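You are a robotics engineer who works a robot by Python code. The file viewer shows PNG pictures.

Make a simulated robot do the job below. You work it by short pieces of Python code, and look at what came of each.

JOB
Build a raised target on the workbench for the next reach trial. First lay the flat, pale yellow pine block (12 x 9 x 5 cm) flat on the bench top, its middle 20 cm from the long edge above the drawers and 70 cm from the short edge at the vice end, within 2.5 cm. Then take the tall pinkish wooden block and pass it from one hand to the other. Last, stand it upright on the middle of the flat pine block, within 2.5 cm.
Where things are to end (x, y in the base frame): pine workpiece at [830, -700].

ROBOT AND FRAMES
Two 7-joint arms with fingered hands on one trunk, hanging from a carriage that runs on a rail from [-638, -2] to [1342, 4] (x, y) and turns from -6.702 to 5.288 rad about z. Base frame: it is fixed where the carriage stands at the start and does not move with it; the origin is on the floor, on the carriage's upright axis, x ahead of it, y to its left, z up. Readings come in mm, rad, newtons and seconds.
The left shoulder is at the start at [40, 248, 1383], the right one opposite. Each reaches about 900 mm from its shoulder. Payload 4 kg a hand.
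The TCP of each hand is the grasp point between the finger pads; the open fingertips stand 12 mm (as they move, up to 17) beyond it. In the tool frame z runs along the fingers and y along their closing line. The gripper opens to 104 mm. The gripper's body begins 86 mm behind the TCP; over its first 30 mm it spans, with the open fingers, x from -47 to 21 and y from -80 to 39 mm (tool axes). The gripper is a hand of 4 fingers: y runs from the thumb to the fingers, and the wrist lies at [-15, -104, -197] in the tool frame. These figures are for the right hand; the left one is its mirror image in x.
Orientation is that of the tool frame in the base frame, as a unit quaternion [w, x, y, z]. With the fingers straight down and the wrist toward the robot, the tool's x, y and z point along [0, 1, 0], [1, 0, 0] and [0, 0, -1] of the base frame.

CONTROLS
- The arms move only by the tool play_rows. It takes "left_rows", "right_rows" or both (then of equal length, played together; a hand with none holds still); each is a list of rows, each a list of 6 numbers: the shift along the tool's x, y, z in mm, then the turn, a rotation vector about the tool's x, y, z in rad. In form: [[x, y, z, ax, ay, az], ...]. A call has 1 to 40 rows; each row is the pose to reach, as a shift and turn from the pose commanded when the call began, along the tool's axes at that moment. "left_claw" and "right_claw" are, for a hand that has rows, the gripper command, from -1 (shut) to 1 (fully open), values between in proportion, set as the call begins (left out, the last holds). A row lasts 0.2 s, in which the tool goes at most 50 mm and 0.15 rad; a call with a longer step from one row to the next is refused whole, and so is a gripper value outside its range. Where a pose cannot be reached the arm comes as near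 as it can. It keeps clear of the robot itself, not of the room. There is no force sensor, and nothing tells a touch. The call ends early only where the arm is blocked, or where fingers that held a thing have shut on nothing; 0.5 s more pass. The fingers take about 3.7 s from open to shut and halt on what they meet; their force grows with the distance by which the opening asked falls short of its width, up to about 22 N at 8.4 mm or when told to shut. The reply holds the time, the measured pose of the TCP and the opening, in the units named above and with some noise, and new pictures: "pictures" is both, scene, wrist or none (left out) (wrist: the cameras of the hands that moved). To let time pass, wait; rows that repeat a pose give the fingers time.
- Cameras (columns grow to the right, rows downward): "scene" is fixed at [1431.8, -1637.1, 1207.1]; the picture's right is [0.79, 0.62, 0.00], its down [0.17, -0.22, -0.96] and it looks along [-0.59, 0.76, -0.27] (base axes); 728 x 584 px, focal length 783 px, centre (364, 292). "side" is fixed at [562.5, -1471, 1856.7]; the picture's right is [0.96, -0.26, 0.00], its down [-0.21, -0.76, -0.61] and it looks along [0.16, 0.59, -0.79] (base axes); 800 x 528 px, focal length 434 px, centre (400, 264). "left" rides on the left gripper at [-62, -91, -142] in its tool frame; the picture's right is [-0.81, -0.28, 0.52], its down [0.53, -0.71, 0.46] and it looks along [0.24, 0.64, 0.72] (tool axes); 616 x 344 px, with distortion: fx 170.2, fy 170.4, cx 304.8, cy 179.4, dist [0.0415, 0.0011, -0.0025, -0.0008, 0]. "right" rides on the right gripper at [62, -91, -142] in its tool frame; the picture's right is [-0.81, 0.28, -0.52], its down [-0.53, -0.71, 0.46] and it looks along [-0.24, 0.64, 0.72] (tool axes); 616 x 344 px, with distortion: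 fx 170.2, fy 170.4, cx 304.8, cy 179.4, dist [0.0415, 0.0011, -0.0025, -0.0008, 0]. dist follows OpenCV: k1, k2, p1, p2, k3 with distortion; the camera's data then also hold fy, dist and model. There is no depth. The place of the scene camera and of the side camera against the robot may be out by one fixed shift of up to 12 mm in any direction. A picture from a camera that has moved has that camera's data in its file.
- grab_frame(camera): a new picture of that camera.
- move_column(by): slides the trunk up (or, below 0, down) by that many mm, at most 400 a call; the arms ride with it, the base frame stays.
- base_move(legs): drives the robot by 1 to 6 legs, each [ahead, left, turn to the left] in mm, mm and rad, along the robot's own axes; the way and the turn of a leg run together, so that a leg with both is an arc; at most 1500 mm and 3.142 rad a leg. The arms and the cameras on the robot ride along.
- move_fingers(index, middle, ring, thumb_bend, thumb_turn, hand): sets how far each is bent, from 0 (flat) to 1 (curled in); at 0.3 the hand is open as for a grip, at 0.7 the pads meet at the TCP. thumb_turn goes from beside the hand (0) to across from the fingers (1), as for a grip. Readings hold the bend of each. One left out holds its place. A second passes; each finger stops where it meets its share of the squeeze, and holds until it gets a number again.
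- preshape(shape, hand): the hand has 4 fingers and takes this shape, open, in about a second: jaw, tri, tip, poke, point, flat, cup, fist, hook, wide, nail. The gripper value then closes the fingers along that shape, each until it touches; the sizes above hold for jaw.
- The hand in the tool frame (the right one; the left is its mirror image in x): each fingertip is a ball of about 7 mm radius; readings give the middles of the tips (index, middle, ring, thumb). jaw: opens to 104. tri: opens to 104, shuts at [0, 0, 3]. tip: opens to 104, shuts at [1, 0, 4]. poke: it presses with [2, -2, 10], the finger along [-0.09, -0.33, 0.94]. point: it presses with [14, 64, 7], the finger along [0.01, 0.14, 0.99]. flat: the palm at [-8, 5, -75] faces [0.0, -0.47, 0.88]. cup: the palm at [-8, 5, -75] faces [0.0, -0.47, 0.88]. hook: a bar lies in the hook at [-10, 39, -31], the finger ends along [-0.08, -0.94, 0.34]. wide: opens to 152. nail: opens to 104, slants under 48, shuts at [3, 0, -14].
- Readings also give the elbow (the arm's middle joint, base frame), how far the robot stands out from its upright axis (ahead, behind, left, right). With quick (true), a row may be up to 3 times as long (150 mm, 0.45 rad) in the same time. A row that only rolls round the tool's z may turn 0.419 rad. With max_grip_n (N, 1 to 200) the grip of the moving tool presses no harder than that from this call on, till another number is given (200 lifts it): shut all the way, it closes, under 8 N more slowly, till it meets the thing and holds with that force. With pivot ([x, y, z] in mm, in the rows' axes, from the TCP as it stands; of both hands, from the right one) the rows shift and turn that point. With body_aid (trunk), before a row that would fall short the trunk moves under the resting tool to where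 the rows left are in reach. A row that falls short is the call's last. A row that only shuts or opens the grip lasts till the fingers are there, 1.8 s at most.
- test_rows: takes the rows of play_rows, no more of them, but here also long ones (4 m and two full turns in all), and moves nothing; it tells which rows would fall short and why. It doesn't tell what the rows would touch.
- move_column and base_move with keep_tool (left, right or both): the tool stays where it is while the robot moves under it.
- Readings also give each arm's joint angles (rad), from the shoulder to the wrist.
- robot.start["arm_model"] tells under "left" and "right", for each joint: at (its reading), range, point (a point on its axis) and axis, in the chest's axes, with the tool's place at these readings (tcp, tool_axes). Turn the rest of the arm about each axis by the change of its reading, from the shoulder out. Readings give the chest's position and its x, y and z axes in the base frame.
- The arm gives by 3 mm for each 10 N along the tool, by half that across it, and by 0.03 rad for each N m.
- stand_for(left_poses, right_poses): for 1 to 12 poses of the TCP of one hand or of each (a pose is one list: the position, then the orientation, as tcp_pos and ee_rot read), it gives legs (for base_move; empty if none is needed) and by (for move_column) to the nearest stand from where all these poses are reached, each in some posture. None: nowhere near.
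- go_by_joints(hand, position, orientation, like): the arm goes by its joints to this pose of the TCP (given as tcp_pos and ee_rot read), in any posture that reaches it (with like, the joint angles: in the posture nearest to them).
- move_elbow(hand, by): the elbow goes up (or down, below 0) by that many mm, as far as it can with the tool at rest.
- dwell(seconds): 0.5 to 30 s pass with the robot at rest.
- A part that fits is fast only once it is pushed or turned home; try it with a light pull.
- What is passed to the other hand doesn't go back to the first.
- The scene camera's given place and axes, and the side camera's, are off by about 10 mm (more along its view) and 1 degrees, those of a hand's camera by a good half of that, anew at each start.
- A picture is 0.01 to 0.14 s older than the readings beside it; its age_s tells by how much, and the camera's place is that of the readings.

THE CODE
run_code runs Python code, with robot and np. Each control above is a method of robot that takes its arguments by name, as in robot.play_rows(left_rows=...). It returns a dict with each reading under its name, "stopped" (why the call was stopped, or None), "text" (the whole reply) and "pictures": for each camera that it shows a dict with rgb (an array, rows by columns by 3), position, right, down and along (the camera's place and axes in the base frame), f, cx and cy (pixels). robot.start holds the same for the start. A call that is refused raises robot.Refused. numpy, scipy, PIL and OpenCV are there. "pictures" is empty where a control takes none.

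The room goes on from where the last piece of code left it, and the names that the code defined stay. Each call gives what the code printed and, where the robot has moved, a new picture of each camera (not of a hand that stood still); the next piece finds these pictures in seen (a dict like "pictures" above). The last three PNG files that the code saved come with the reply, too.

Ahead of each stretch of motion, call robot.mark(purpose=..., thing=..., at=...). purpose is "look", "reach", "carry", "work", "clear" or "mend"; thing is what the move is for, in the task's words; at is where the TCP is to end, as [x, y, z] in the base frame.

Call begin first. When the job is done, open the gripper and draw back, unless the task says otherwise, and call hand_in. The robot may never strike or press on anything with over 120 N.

Request:
begin()

```text
The code runs in /workdir/runs/start0.
clock: 0.0
left_tcp_pos: [530.4, -11.0, 1119.8]
left_ee_rot: [0.0, 0.706, 0.708, 0.0]
left_grip_width: 103.6
left_shape: jaw
left_bend: [0.3, 0.3, 0.3, 0.3, 0.97]
left_fingertips: [[-6.0, 58.2, 2.8], [10.9, 59.8, 3.6], [27.5, 60.9, 0.0], [-0.4, -58.8, 2.5]]
left_joint angles: [0.593, 0.031, -0.726, 1.833, -0.01, -1.773, 0.724]
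left_elbow: [241.2, 236.3, 1126.7]
right_tcp_pos: [416.1, -481.1, 1173.1]
right_ee_rot: [0.0, 0.707, 0.707, -0.001]
right_grip_width: 103.7
right_shape: jaw
right_bend: [0.3, 0.3, 0.3, 0.3, 0.97]
right_fingertips: [[6.5, 58.4, 3.1], [-11.3, 58.7, 3.9], [-28.0, 58.6, 0.2], [-0.3, -59.4, 1.6]]
right_joint angles: [-0.08, 2.534, -0.632, 2.178, 0.724, 0.072, 1.573]
right_elbow: [85.5, -447.1, 1636.8]
trunk travel left (down, up): [-505.0, 258.0]
robot x, y, heading: [0.8, 1.1, 0.001]
stands out: [606.0, 94.0, 319.0, 546.0]
chest position: [0.1, 0.5, 1383.7]
chest axes: [[1.0, 0.0, 0.0], [0.0, 1.0, 0.0], [0.0, 0.0, 1.0]]
at 0 s; pictures: scene, right, left, side
```

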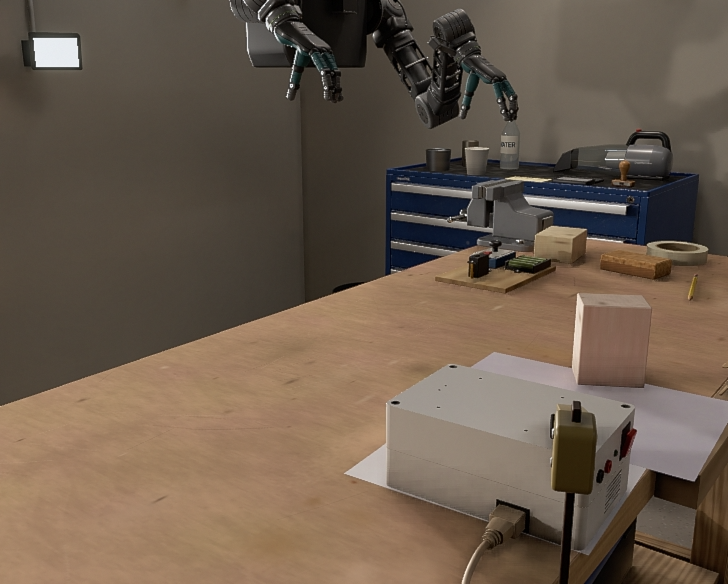

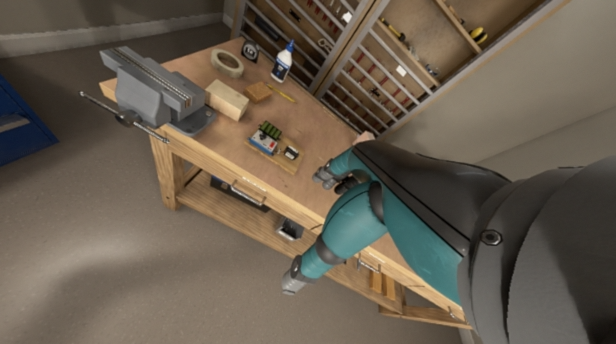

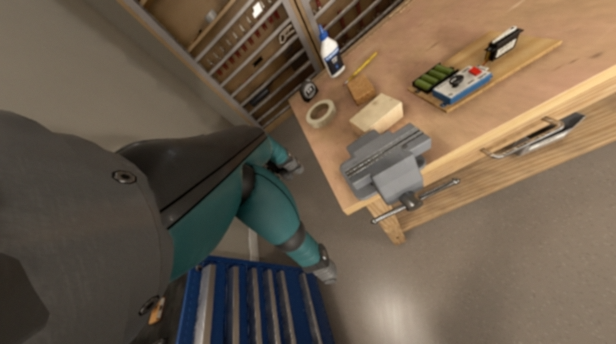

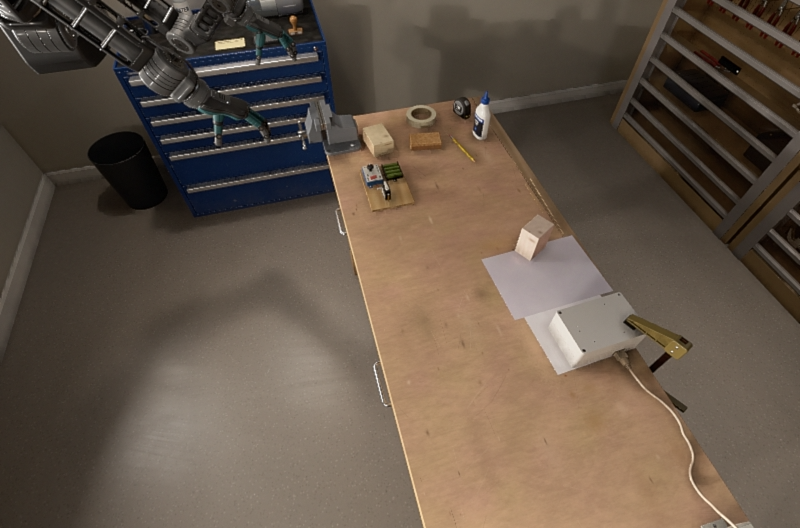

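```python
import numpy as np, cv2, json
from PIL import Image
S=robot.start
print(S.keys())
for k,v in S['pictures'].items():
    print(k,{a:(b if a!='rgb' else b.shape) for a,b in v.items()})
print(S['arm_model'])
def crop(p,box,s,name):
    im=Image.fromarray(np.asarray(p['rgb']).astype(np.uint8)).crop(box)
    im=im.resize((im.width*s,im.height*s),Image.BICUBIC); im.save(name)
P=S['pictures']
crop(P['scene'],(420,160,728,400),4,'a.png')
crop(P['side'],(290,80,510,230),6,'b.png')
crop(P['side'],(470,190,610,290),8,'c.png')
```

```text
dict_keys(['stopped', 'text', 'clock', 'left_tcp_pos', 'left_ee_rot', 'left_grip_width', 'left_shape', 'left_bend', 'left_fingertips', 'left_joint angles', 'left_elbow', 'right_tcp_pos', 'right_ee_rot', 'right_grip_width', 'right_shape', 'right_bend', 'right_fingertips', 'right_joint angles', 'right_elbow', 'trunk travel left (down, up)', 'robot x, y, heading', 'stands out', 'chest position', 'chest axes', 'pictures', 'arm_model'])
scene {'position': array([ 1431.8, -1637.1,  1207.1]), 'right': array([0.7881, 0.6155, 0.    ]), 'down': array([ 0.1685, -0.2158, -0.9618]), 'along': array([-0.592 ,  0.758 , -0.2738]), 'f': 783.1, 'cx': 364.0, 'cy': 292.0, 'age_s': 0.078, 'rgb': (584, 728, 3)}
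right {'position': array([ 325.3, -419.3, 1314.6]), 'right': array([ 0.2742, -0.8109,  0.517 ]), 'down': array([-0.7139, -0.5319, -0.4555]), 'along': array([ 0.6443, -0.2443, -0.7247]), 'f': 170.2, 'cx': 304.8, 'cy': 179.4, 'fy': 170.4, 'dist': array([ 0.0415,  0.0011, -0.0025, -0.0008,  0.    ]), 'model': 'radial', 'age_s': 0.042, 'rgb': (344, 616, 3)}
left {'position': array([ 439.3,  -71.2, 1261. ]), 'right': array([-0.2751, -0.8102, -0.5176]), 'down': array([-0.7131,  0.5331, -0.4553]), 'along': array([ 0.6448,  0.2438, -0.7244]), 'f': 170.2, 'cx': 304.8, 'cy': 179.4, 'fy': 170.4, 'dist': array([ 0.0415,  0.0011, -0.0025, -0.0008,  0.    ]), 'model': 'radial', 'age_s': 0.023, 'rgb': (344, 616, 3)}
side {'position': array([  562.5, -1471. ,  1856.7]), 'right': array([ 0.9648, -0.2629,  0.    ]), 'down': array([-0.2076, -0.7617, -0.6137]), 'along': array([ 0.1614,  0.5921, -0.7895]), 'f': 433.7, 'cx': 400.0, 'cy': 264.0, 'age_s': 0.085, 'rgb': (528, 800, 3)}
{'left': {'at': [0.59306, 0.03194, -0.72606, 1.83347, -0.01134, -1.77291, 0.72431], 'range': [[-1.15192, 2.96706], [-0.40143, 2.56563], [-2.56563, 2.56563], [0.03491, 2.51327], [-2.86234, 2.86234], [-2.00713, 2.00713], [-3.00197, 3.00197]], 'point': [[40.0, 176.5, 0.0], [40.0, 248.3, 0.0], [94.4, 251.4, -80.7], [240.7, 238.2, -256.6], [314.7, 160.9, -210.3], [425.9, 5.7, -66.4], [459.0, 5.7, -110.4]], 'axis': [[0.0, -1.0, 0.0], [0.8292, 0.0, 0.5589], [-0.5587, -0.0319, 0.8288], [-0.5372, -0.7474, -0.3909], [-0.4652, 0.6491, -0.6019], [-0.5292, -0.749, -0.3987], [-0.6018, 0.0, 0.7987]], 'slides': [False, False, False, False, False, False, False], 'tcp': [530.3, -9.3, -263.7], 'tool_axes': [[0.0, 1.0, 0.0], [1.0, 0.0, -0.0001], [-0.0001, 0.0, -1.0]]}, 'right': {'at': [-0.08011, 2.53352, -0.63163, 2.17887, 0.72431, 0.07156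, 1.57272], 'range': [[-1.15192, 2.96706], [-0.40143, 2.56563], [-2.56563, 2.56563], [0.03491, 2.51327], [-2.86234, 2.86234], [-2.00713, 2.00713], [-3.00197, 3.00197]], 'point': [[40.0, -176.5, 0.0], [40.0, -248.3, 0.0], [46.4, -303.9, 79.6], [85.2, -448.6, 253.1], [168.1, -479.5, 177.1], [311.7, -496.6, -13.2], [344.8, -496.6, -57.1]], 'axis': [[0.0, -1.0, 0.0], [-0.9968, 0.0, 0.0801], [0.0657, -0.5714, 0.8181], [0.6255, 0.6623, 0.4123], [0.6005, -0.0713, -0.7964], [0.7985, 0.0018, 0.6019], [0.6019, 0.0002, -0.7985]], 'slides': [False, False, False, False, False, False, False], 'tcp': [416.1, -481.5, -210.4], 'tool_axes': [[-0.0001, 1.0, 0.0002], [1.0, 0.0001, 0.0002], [0.0002, 0.0002, -1.0]]}}
at 0 s; pictures: a.png, b.png, c.png
```

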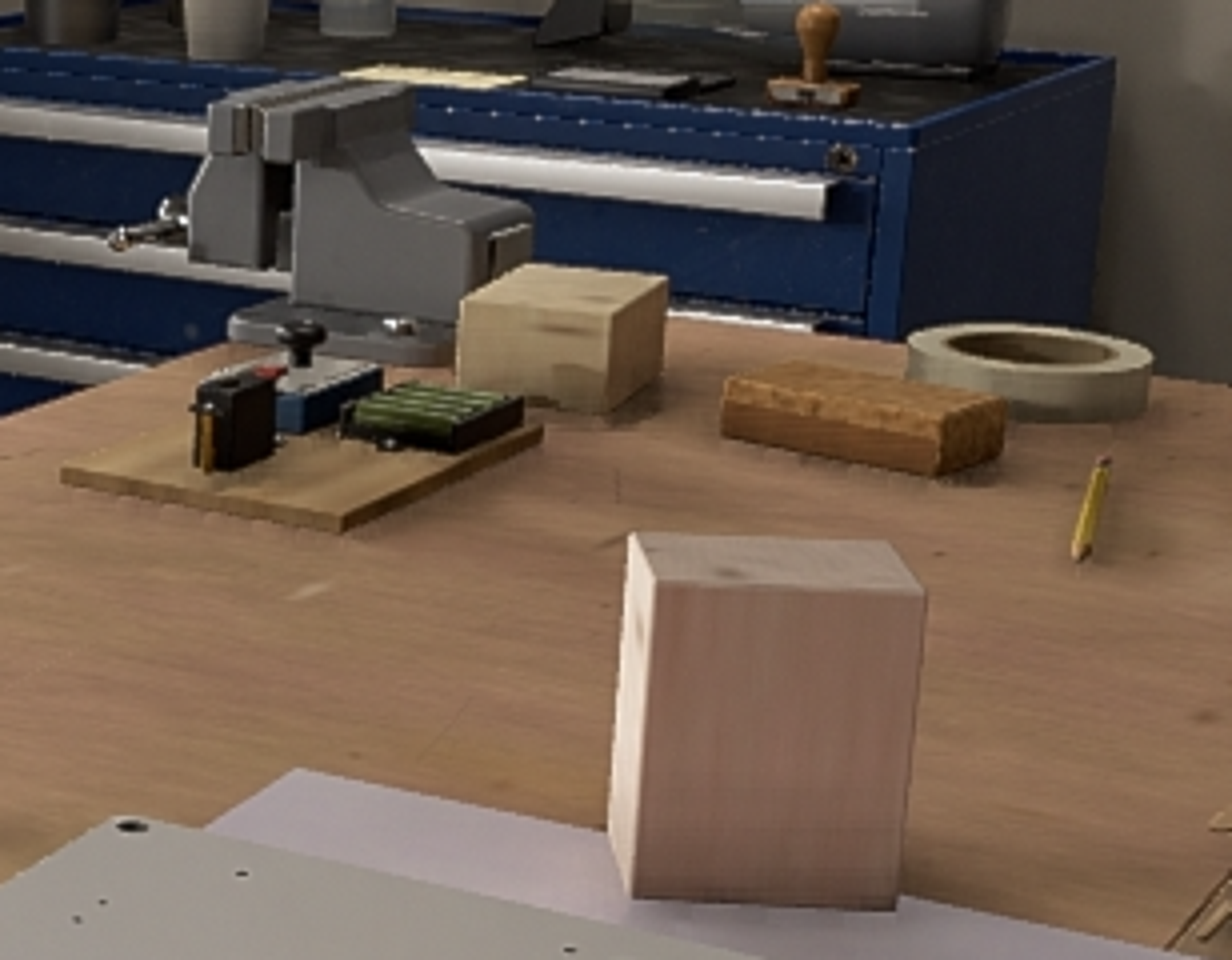

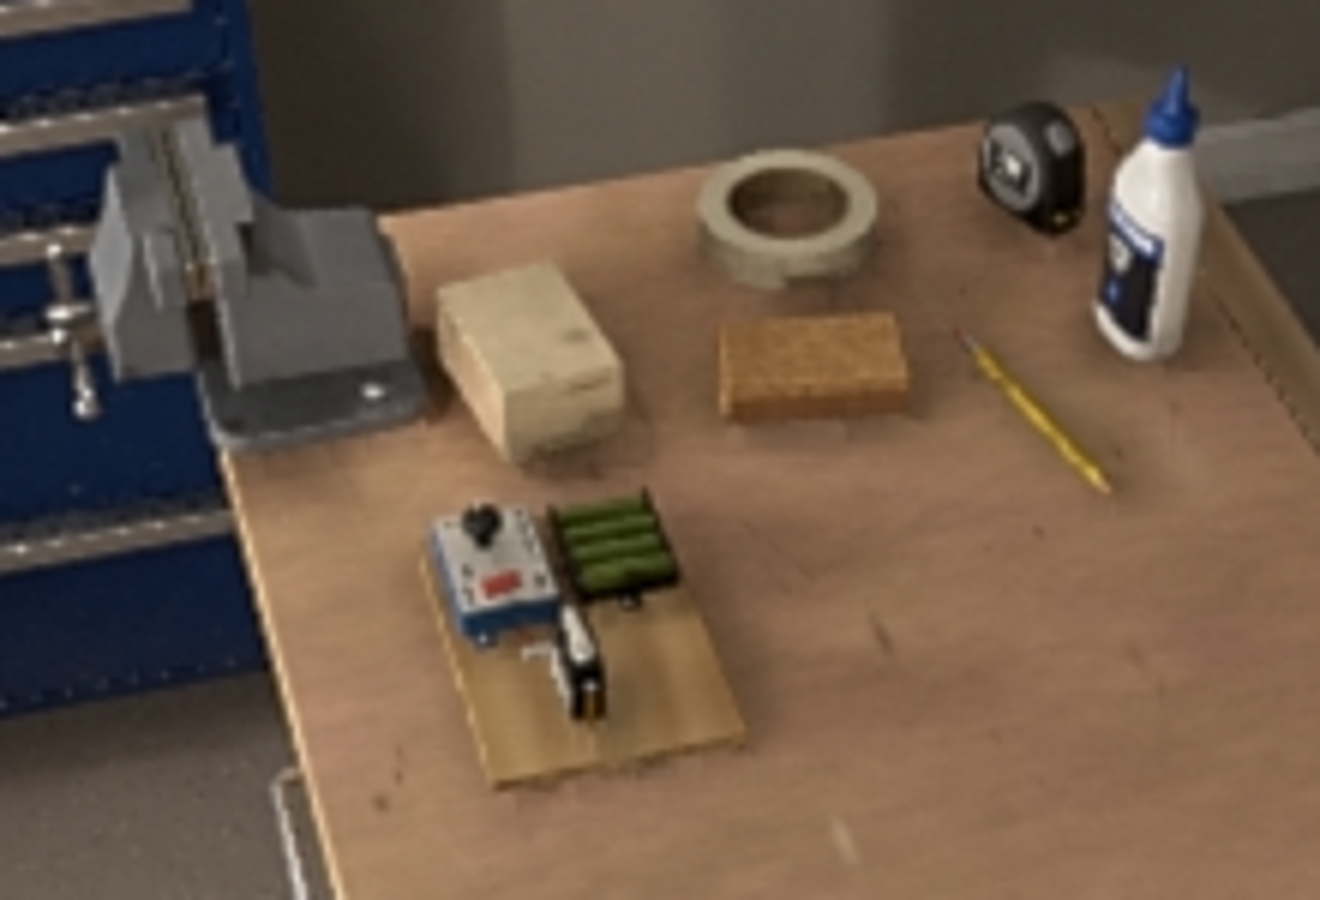

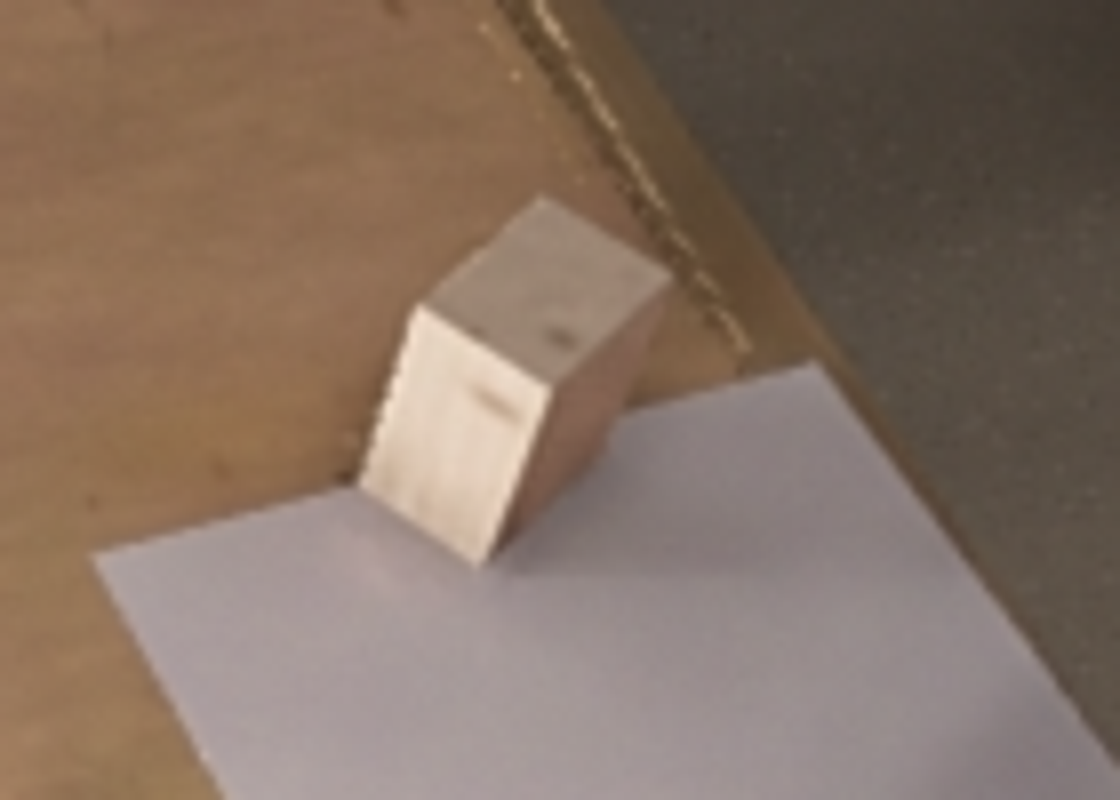

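```python
def ray(p,uv):
    u,v=uv
    if 'dist' in p:
        K=np.array([[p['f'],0,p['cx']],[0,p['fy'],p['cy']],[0,0,1.]])
        x,y=cv2.undistortPointsIter(np.array([[[u,v]]],float),K,np.array(p['dist']),None,None,(3,100,1e-9))[0,0]
    else:
        x=(u-p['cx'])/p['f']; y=(v-p['cy'])/p['f']
    d=x*np.array(p['right'])+y*np.array(p['down'])+np.array(p['along'])
    return np.array(p['position'],float),d/np.linalg.norm(d)
def proj(p,X):
    X=np.atleast_2d(X)-np.array(p['position'])
    c=np.stack([X@p['right'],X@p['down'],X@p['along']],1)
    if 'dist' in p:
        K=np.array([[p['f'],0,p['cx']],[0,p['fy'],p['cy']],[0,0,1.]])
        return cv2.projectPoints(c,np.zeros(3),np.zeros(3),K,np.array(p['dist']))[0][:,0]
    return np.stack([p['cx']+p['f']*c[:,0]/c[:,2],p['cy']+p['f']*c[:,1]/c[:,2]],1)
def tri(*obs):
    A=np.zeros((3,3));b=np.zeros(3);rs=[ray(p,uv) for p,uv in obs]
    for o,d in rs:
        M=np.eye(3)-np.outer(d,d);A+=M;b+=M@o
    X=np.linalg.solve(A,b)
    return X,[round(float(np.linalg.norm(np.cross(X-o,d))),1) for o,d in rs]
def onz(p,uv,z):
    o,d=ray(p,uv);return o+d*(z-o[2])/d[2]
np.set_printoptions(precision=3,suppress=True)
A=lambda x,y:(420+x/4,160+y/4)
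B=lambda x,y:(290+x/6,80+y/6)
C=lambda x,y:(470+x/8,190+y/8)
pairs={'pine t near-left':(A(459,300),B(505,392)),'pine t near-right':(A(611,316),B(622,362)),'pine t far-right':(A(668,277),B(552,260)),'pine t far-left':(A(530,263),B(438,289)),'pine b near right':(A(607,413),B(622,428)),
'pink t1':(A(657,583),C(553,385)),'pink t2':(A(926,592),C(673,275)),'pink t3':(A(889,541),C(542,196)),'pink t4':(A(631,533),C(418,304)),'pink b1':(A(633,897),C(482,567)),'pink b4':(A(608,828),C(358,486)),
'paper':(A(297,768),C(92,555)),'board1':(A(62,470),B(493,780)),'board2':(A(342,517),B(745,733)),'pencil':(A(1078,563),B(1110,492))}
for k,(a,b) in pairs.items(): print(k,*tri((P['scene'],a),(P['side'],b)))
crop(P['left'],(280,10,580,230),4,'a.png')
crop(P['right'],(70,20,390,220),4,'b.png')
```

```text
pine t near-left [ 791.361 -260.307  914.07 ] [19.9, 19.9]
pine t near-right [ 863.56  -249.615  913.73 ] [19.5, 19.5]
pine t far-right [ 847.442 -143.011  914.209] [20.2, 20.2]
pine t far-left [ 776.089 -150.143  912.832] [19.1, 19.1]
pine b near right [ 863.955 -247.549  865.907] [18.9, 18.9]
pink t1 [1121.422 -828.379  964.745] [13.4, 13.4]
pink t2 [1183.497 -793.347  965.592] [13.5, 13.5]
pink t3 [1157.217 -746.169  964.8  ] [13.7, 13.7]
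pink t4 [1093.845 -781.583  963.759] [13.5, 13.5]
pink b1 [1120.84  -829.708  870.01 ] [11.2, 11.2]
pink b4 [1093.266 -783.534  870.278] [11.5, 11.5]
paper [ 989.357 -785.588  866.255] [11.5, 11.5]
board1 [ 726.369 -512.575  867.539] [15.2, 15.2]
board2 [ 863.662 -515.929  870.709] [14.8, 14.8]
pencil [1119.466 -384.594  870.769] [19.2, 19.2]
at 0 s; pictures: a.png, b.png
```

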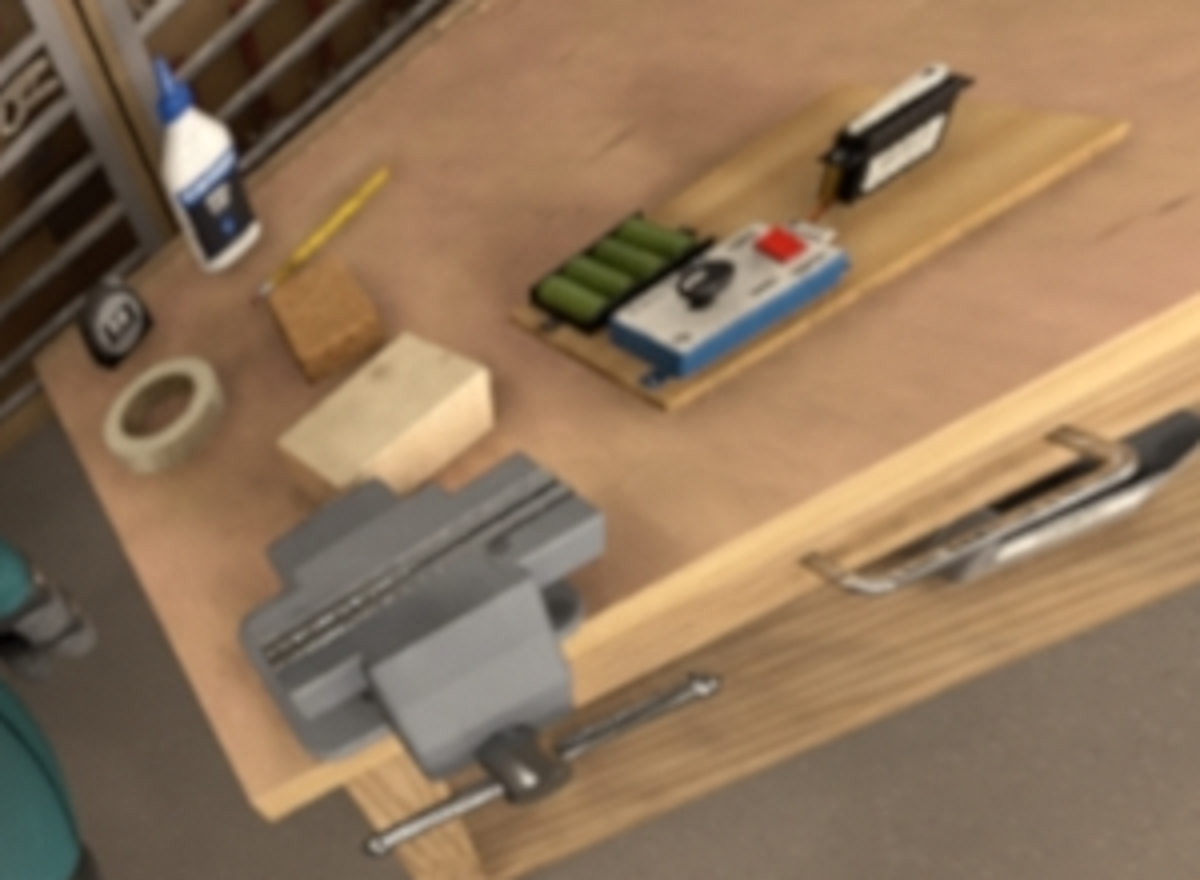

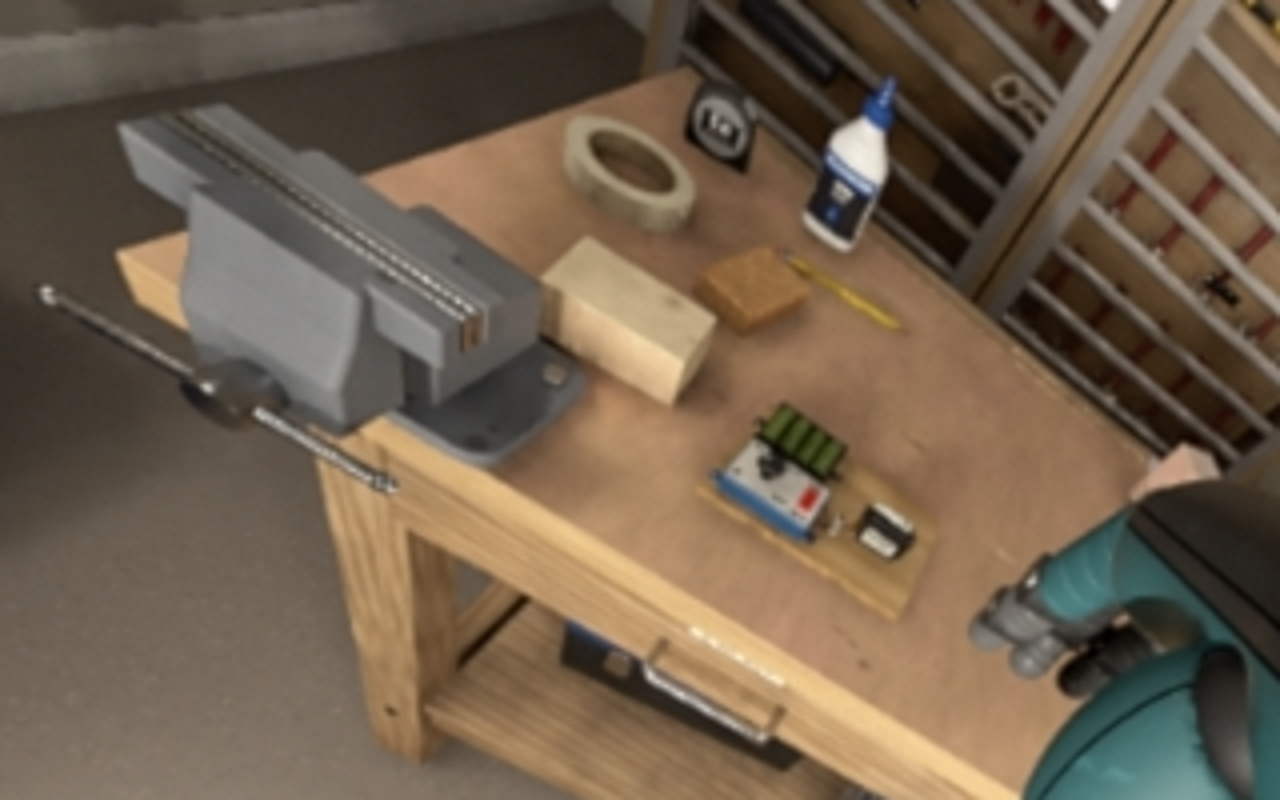

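```python
from scipy.spatial.transform import Rotation as Rot
def Rq(q): return Rot.from_quat([q[1],q[2],q[3],q[0]]).as_matrix()
def qR(R):
    q=Rot.from_matrix(R).as_quat(); return [float(q[3]),float(q[0]),float(q[1]),float(q[2])]
def tips(r,h): return np.array(r[h+'_fingertips'])@Rq(r[h+'_ee_rot']).T+np.array(r[h+'_tcp_pos'])
from PIL import ImageDraw
def cropm(p,box,s,name,pts=None,lines=None):
    im=Image.fromarray(np.asarray(p['rgb']).astype(np.uint8)).crop(box)
    im=im.resize((im.width*s,im.height*s),Image.BICUBIC); d=ImageDraw.Draw(im)
    f=lambda X:(proj(p,X)-np.array(box[:2]))*s
    if pts is not None:
        for u,v in f(pts): d.ellipse([u-3,v-3,u+3,v+3],outline=(255,0,0))
    if lines is not None:
        for a,b in lines:
            q=f(np.linspace(a,b,10)); d.line([tuple(x) for x in q],fill=(0,255,0))
    im.save(name)
T=np.vstack([tips(S,'left'),tips(S,'right')]);print(T)
cropm(P['scene'],(270,50,530,140),5,'a.png',T)
cropm(P['side'],(195,25,315,155),8,'b.png',T)
print(proj(P['scene'],T),proj(P['side'],T))
```

```text
[[ 588.617  -16.835 1117.   ]
 [ 590.169    0.069 1116.2  ]
 [ 591.222   16.672 1119.8  ]
 [ 471.601  -11.566 1117.3  ]
 [ 474.496 -474.604 1169.908]
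 [ 474.794 -492.406 1169.133]
 [ 474.7   -509.1   1172.857]
 [ 356.698 -481.402 1171.584]]
[[512.736 110.943]
 [516.876 111.024]
 [520.805 109.113]
 [468.596 109.131]
 [343.089  89.844]
 [337.082  90.474]
 [331.162  88.559]
 [294.057  88.074]] [[293.132  66.753]
 [293.054  64.45 ]
 [292.586  60.968]
 [257.356  70.632]
 [265.443 140.172]
 [266.188 144.537]
 [266.321 147.275]
 [218.083 148.758]]
at 0 s; pictures: a.png, b.png
```

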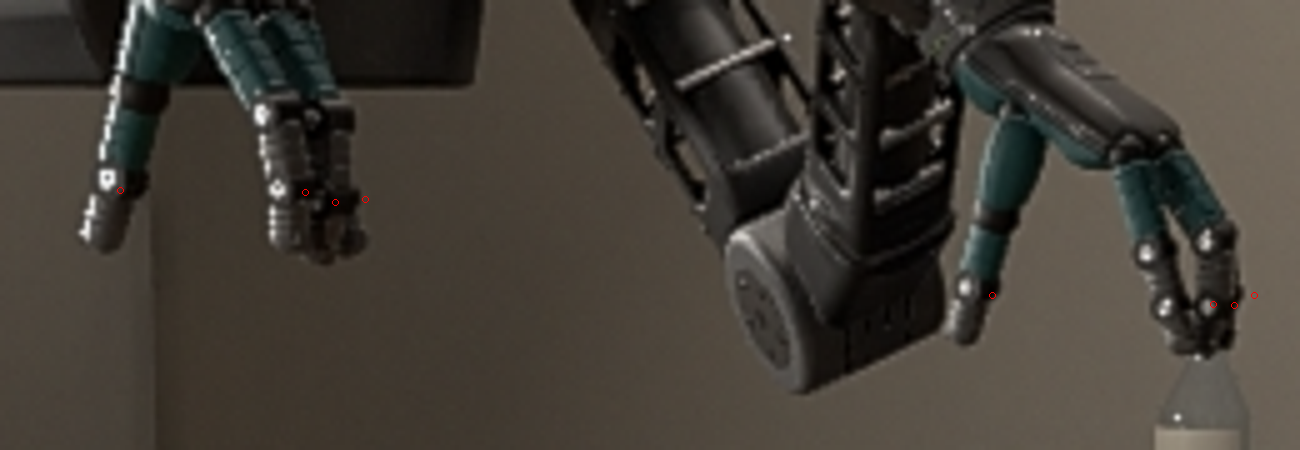

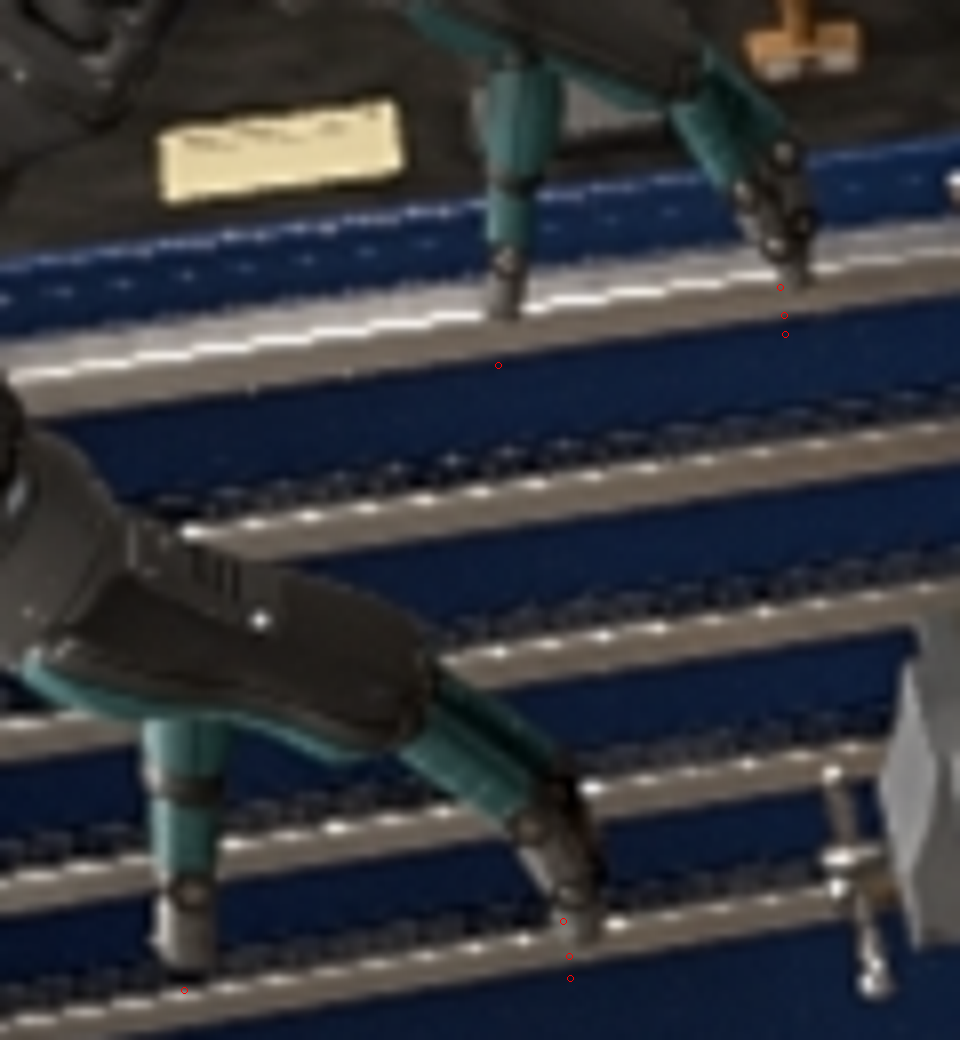

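```python
cropm(P['left'],(250,130,370,300),6,'a.png',tips(S,'left'))
cropm(P['right'],(260,140,380,310),6,'b.png',tips(S,'right'))
cropm(P['side'],(300,90,800,528),2,'c.png',None,[([630,0,865],[630,-1500,865]),([630,0,865],[1300,0,865])])
```

```text
at 0 s; pictures: a.png, b.png, c.png
```

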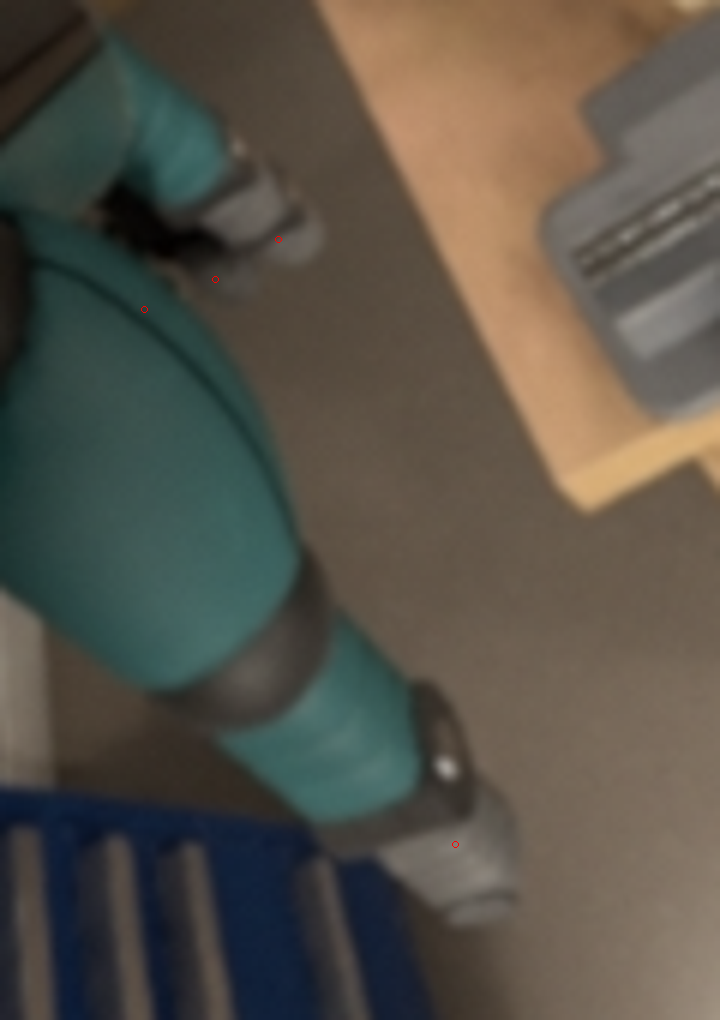

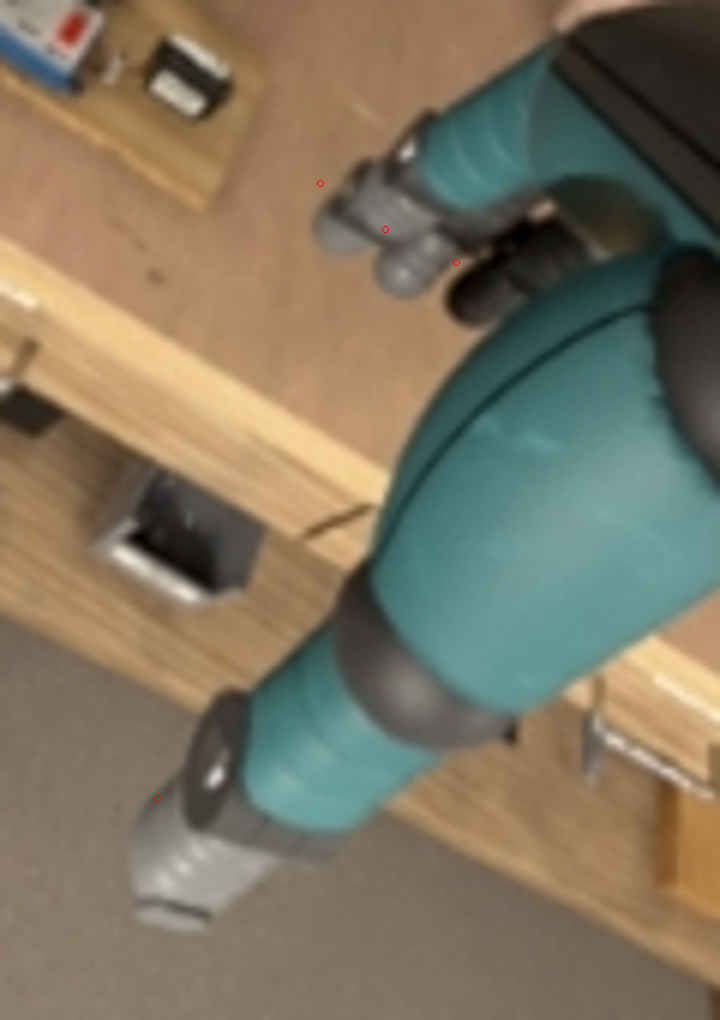

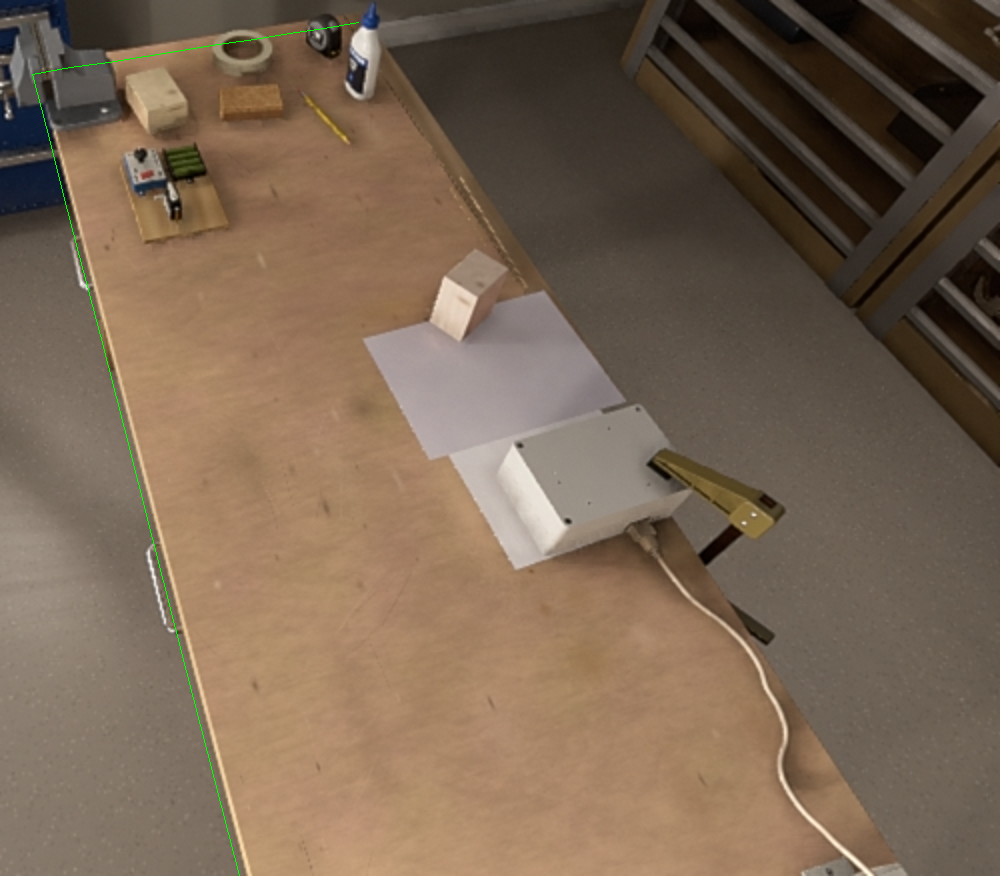

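```python
from scipy.optimize import least_squares
Lc=lambda x,y:(280+x/4,10+y/4); Rc=lambda x,y:(70+x/4,20+y/4)
IM={'sc0':('scene',P['scene']),'sd0':('side',P['side']),'l0':('left',P['left']),'r0':('right',P['right'])}
OBS=[]
names={'pine t near-left':'pNL','pine t near-right':'pNR','pine t far-right':'pFR','pine t far-left':'pFL','pine b near right':'pNRb'}
for k,(a,b) in pairs.items():
    n=names.get(k,k); OBS+= [('sc0',n,a,.6),('sd0',n,b,.6)]
for n,uv in dict(pNR=(407,332),pNL=(489,370),pFR=(278,441),pNLb=(494,425),pencil=(387,172),board1=(1128,123),board3=(668,403),corner=(254,803),corner2=(36,362),glue=(160,60),ballm=(705,686),ballp=(376,845),red=(781,243)).items(): OBS.append(('l0',n,Lc(*uv),.7))
for n,uv in dict(pNL=(681,362),pNR=(717,320),pFR=(587,236),pFL=(541,277),pNLb=(671,406),pencil=(902,328),board1=(897,613),board3=(698,487),board2=(938,520),corner=(117,254),corner2=(690,68),glue=(891,77),ballm=(386,485),ballp=(46,296),red=(809,500)).items(): OBS.append(('r0',n,Rc(*uv),.7))
for n,uv in dict(pNLb=(510,462),glue=(1181,66),ballm=(86,405),ballp=(57,250),red=(502,583)).items(): OBS.append(('sd0',n,B(*uv),.7))
for n,uv in dict(ballm=(121,240),red=(268,372)).items(): OBS.append(('sc0',n,A(*uv),.7))
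TL,TR=tips(S,'left'),tips(S,'right')
a5=lambda x,y:(270+x/5,50+y/5); b8=lambda x,y:(195+x/8,25+y/8)
OBS+=[('sc0',TR[3],a5(102,233),1),('sc0',TL[3],a5(962,328),1),('sc0',TR[2],a5(287,238),1),('sc0',TR[1],a5(318,247),1),('sc0',TR[0],a5(349,240),1),('sc0',TL[0],a5(1182,338),1),
('sd0',TL[3],b8(503,303),1),('sd0',TR[3],b8(185,945),1),('sd0',TR[2],b8(577,922),1),('sd0',TL[0],b8(792,272),1)]
l6=lambda x,y:(250+x/6,130+y/6); r6=lambda x,y:(260+x/6,140+y/6)
OBS+=[('l0',TL[0],l6(296,237),1.5),('l0',TL[1],l6(235,275),2),('l0',TL[3],l6(472,873),3),('r0',TR[0],r6(340,228),1.5),('r0',TR[1],r6(402,270),1.5),('r0',TR[2],r6(474,298),1.5),('r0',TR[3],r6(182,877),3)]
CAMS=['scene','side','left','right']
def corr(p,c):
    M=np.stack([p['right'],p['down'],p['along']],1).astype(float)
    U,_,Vt=np.linalg.svd(M);M=U@Vt
    M2=M@Rot.from_rotvec(c[:3]).as_matrix()
    q=dict(p);q['position']=np.array(p['position'])+M@c[3:];q['right'],q['down'],q['along']=M2.T
    return q
FLAT=['pNRb','pNLb','pink b1','pink b4','paper','corner','corner2']
def BA(verbose=True):
    ns=sorted({o[1] for o in OBS if isinstance(o[1],str)})
    X0=[tri(*[(IM[o[0]][1],o[2]) for o in OBS if isinstance(o[1],str) and o[1]==n])[0] for n in ns]
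    x0=np.concatenate([np.zeros(24),[865],np.ravel(X0)])
    def res(x,det=False):
        cs={k:x[6*i:6*i+6] for i,k in enumerate(CAMS)}
        pts=dict(zip(ns,x[25:].reshape(-1,3)))
        ims={k:corr(p,cs[c]) for k,(c,p) in IM.items()}
        r=[(proj(ims[k],pts[n] if isinstance(n,str) else n)[0]-uv)/s for k,n,uv,s in OBS]
        if det: return cs,pts,r
        for k in CAMS:
            sg=np.array([.012]*3+[10,10,14]) if k in('scene','side') else np.array([.008]*3+[4.5,4.5,5.5])
            r.append(cs[k]/sg)
        r.append([(pts[n][2]-x[24])/1. for n in FLAT])
        return np.concatenate(r)
    sol=least_squares(res,x0,x_scale='jac',loss='soft_l1',f_scale=2)
    cs,pts,r=res(sol.x,True)
    sd=np.sqrt(np.diag(np.linalg.inv(sol.jac.T@sol.jac)))
    if verbose:
        print('cost',sol.cost,'ztop',sol.x[24],sd[24])
        for k in cs: print(k,cs[k])
        for i,n in enumerate(ns): print(n,pts[n].round(1),sd[25+3*i:28+3*i].round(1))
        print([(o[0],o[1],e.round(1)) for o,e in zip(OBS,r) if np.abs(e).max()>1.6])
    return cs,pts,sol.x[24]
CS,PT,ZT=BA()
```

```text
cost 19.044281169167448 ztop 861.5403653365064 2.4613549179687855
scene [  0.006   0.006   0.004  -3.015  -0.979 -23.194]
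side [-0.012 -0.004 -0.003 -2.287 -3.151 17.791]
left [-0.002  0.001 -0.001 -3.007 -0.693  2.733]
right [ 0.005 -0.007  0.006 -2.3   -7.764 -0.523]
ballm [ 562.  -204.2  906.5] [1.6 1.4 1.8]
ballp [562.  -52.1 908.6] [1.8 1.9 2.8]
board1 [ 724.4 -515.7  867.5] [2.4 2.1 2.1]
board2 [ 861.2 -514.2  867.6] [2.9 2.5 2.3]
board3 [ 726.8 -320.   866.1] [3.1 2.1 3.7]
corner [635.6  -0.2 861.6] [2.2 2.4 2.6]
corner2 [1288.    -5.7  861.4] [8.6 4.3 2.7]
glue [1188.2 -241.4 1036.8] [4.5 2.8 3.1]
pFL [ 776.8 -152.5  910.4] [2.2 2.2 2.2]
pFR [ 847.9 -143.3  910.3] [2.4 2.  2.2]
pNL [ 789.3 -259.4  910.1] [2.2 1.8 2. ]
pNLb [ 791.4 -260.   861.4] [2.6 1.9 2.5]
pNR [ 863.3 -250.8  909.8] [2.5 1.9 2.2]
pNRb [ 863.2 -246.8  861.5] [2.7 3.4 2.5]
paper [ 985.3 -781.6  861.3] [3.9 3.2 2.5]
pencil [1119.4 -375.9  861.2] [3.7 2.8 2.9]
pink b1 [1118.2 -822.   861.5] [4.6 3.5 2.6]
pink b4 [1090.4 -775.5  862.1] [4.3 3.4 2.6]
pink t1 [1118.3 -821.7  958.2] [4.5 3.6 2.6]
pink t2 [1182.4 -784.8  958. ] [4.7 3.8 2.8]
pink t3 [1156.1 -738.2  957.9] [4.5 3.7 2.7]
pink t4 [1090.9 -775.4  958. ] [4.3 3.5 2.6]
red [ 758.7 -397.1  894.2] [2.3 1.8 2. ]
[]
at 0 s; pictures: none, as the robot has not moved
```

```python
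cp=lambda p,c:corr(p,CS[c])
sc,sd,l0,r0=cp(P['scene'],'scene'),cp(P['side'],'side'),cp(P['left'],'left'),cp(P['right'],'right')
print('jaw top rear -y',tri((sc,A(334,105)),(l0,Lc(519,452)),(r0,Rc(541,283))))
print('jaw top rear +y',tri((sc,A(414,84)),(l0,Lc(245,615)),(r0,Rc(224,103))))
print('body rear -y',tri((sc,A(476,226)),(sd,B(398,287)),(l0,Lc(378,480))))
print('body rear +y',tri((sc,A(532,206)),(sd,B(370,211)),(l0,Lc(268,550))))
print('base rear -y',tri((sd,B(425,398)),(r0,Rc(585,375))))
print('trunk bottom',[ (lambda o,d:(o+d*(0-o[0])/d[0]))(*ray(sc,uv)) for uv in [(252,66),(310,67),(365,66)]])
AM=S['arm_model']
def fk(h,q):
    m=AM[h];R=np.eye(3);t=np.zeros(3);ps=[];ax=[]
    for i in range(7):
        a=np.array(m['axis'][i]);a=a/np.linalg.norm(a);p=np.array(m['point'][i])
        ps.append(R@p+t);ax.append(R@a)
        Ri=Rot.from_rotvec(a*(q[i]-m['at'][i])).as_matrix()
        t=t+R@(p-Ri@p);R=R@Ri
    return R@np.array(m['tcp'])+t,R@np.array(m['tool_axes']).T,np.array(ps),np.array(ax)
for q4 in [0.035,.2,.4,.6,.8,1.0,1.5,2.5]:
    q=np.array(AM['left']['at']);q[3]=q4;_,_,ps,_=fk('left',q);print(q4,np.linalg.norm(ps[5]-ps[1]))
print(fk('left',np.zeros(7)))
def Rtool(yaw,tilt=0):
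    # yaw: direction of tool y (deg); tilt about tool y (deg), + leans wrist toward tool +x
    a=np.radians(yaw);y=np.array([np.cos(a),np.sin(a),0]);z=np.array([0,0,-1.]);x=np.cross(y,z)
    return np.stack([x,y,z],1)@Rot.from_rotvec([0,-np.radians(tilt),0]).as_matrix()
pose=lambda p,R:[float(v) for v in p]+qR(R)
LP=[pose([819,-201,890],Rtool(187.3)),pose([830,-700,890],Rtool(-90)),pose([1137,-780,935],Rtool(-60,25))]
RP=[pose([830,-700,952],Rtool(-90,-70))]
print(Rtool(-60,25),Rtool(-90,-70))
print(robot.stand_for(left_poses=LP,right_poses=RP))
print(robot.stand_for(left_poses=LP))
```

```text
jaw top rear -y (array([ 679.674, -202.296,  985.281]), [7.6, 14.4, 8.4])
jaw top rear +y (array([663.596, -60.976, 986.629]), [2.8, 2.4, 1.0])
body rear -y (array([ 750.155, -166.492,  926.76 ]), [3.1, 1.6, 1.7])
body rear +y (array([748.701, -92.156, 928.449]), [1.1, 1.1, 0.0])
base rear -y (array([ 753.726, -205.671,  873.9  ]), [0.4, 0.4])
trunk bottom [array([   0.   , -233.275, 1233.805]), array([   0.   ,  -17.621, 1232.495]), array([   0.   ,  223.96 , 1236.475])]
0.035 676.9875966454522
0.2 678.7854057790046
0.4 674.7851861341509
0.6 664.0536612679679
0.8 646.6985991123564
1.0 622.8943610317856
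1.5 536.8931564282717
2.5 272.77002599268116
(array([   4.731,  233.293, -896.418]), array([[ 0.   ,  0.799, -0.602],
       [ 1.   ,  0.   ,  0.   ],
       [ 0.   , -0.602, -0.799]]), array([[  40.   ,  176.5  ,    0.   ],
       [  40.   ,  248.3  ,    0.   ],
       [  40.007,  248.29 ,  -97.373],
       [  70.796,  248.25 , -324.465],
       [  40.041,  248.324, -436.933],
       [  40.065,  248.307, -676.014],
       [  40.034,  248.282, -731.074]]), array([[ 0., -1.,  0.],
       [ 1.,  0.,  0.],
       [-0.,  0.,  1.],
       [-0., -1.,  0.],
       [-0., -0.,  1.],
       [ 0., -1., -0.],
       [-0., -0.,  1.]]))
[[ 0.785  0.5   -0.366]
 [ 0.453 -0.866 -0.211]
 [-0.423  0.    -0.906]] [[ 0.342  0.     0.94 ]
 [ 0.    -1.     0.   ]
 [ 0.94   0.    -0.342]]
{'stopped': None, 'text': 'legs: [[896.8, 2.9, 0.0], [0.0, 0.0, -1.571]]\nby: -200.0', 'legs': [[896.8, 2.9, 0.0], [0.0, 0.0, -1.571]], 'by': -200.0, 'pictures': {}}
{'stopped': None, 'text': 'legs: [[821.8, 2.7, 0.0], [0.0, 0.0, -1.571]]\nby: -100.0', 'legs': [[821.8, 2.7, 0.0], [0.0, 0.0, -1.571]], 'by': -100.0, 'pictures': {}}
at 0 s; pictures: scene, side
```

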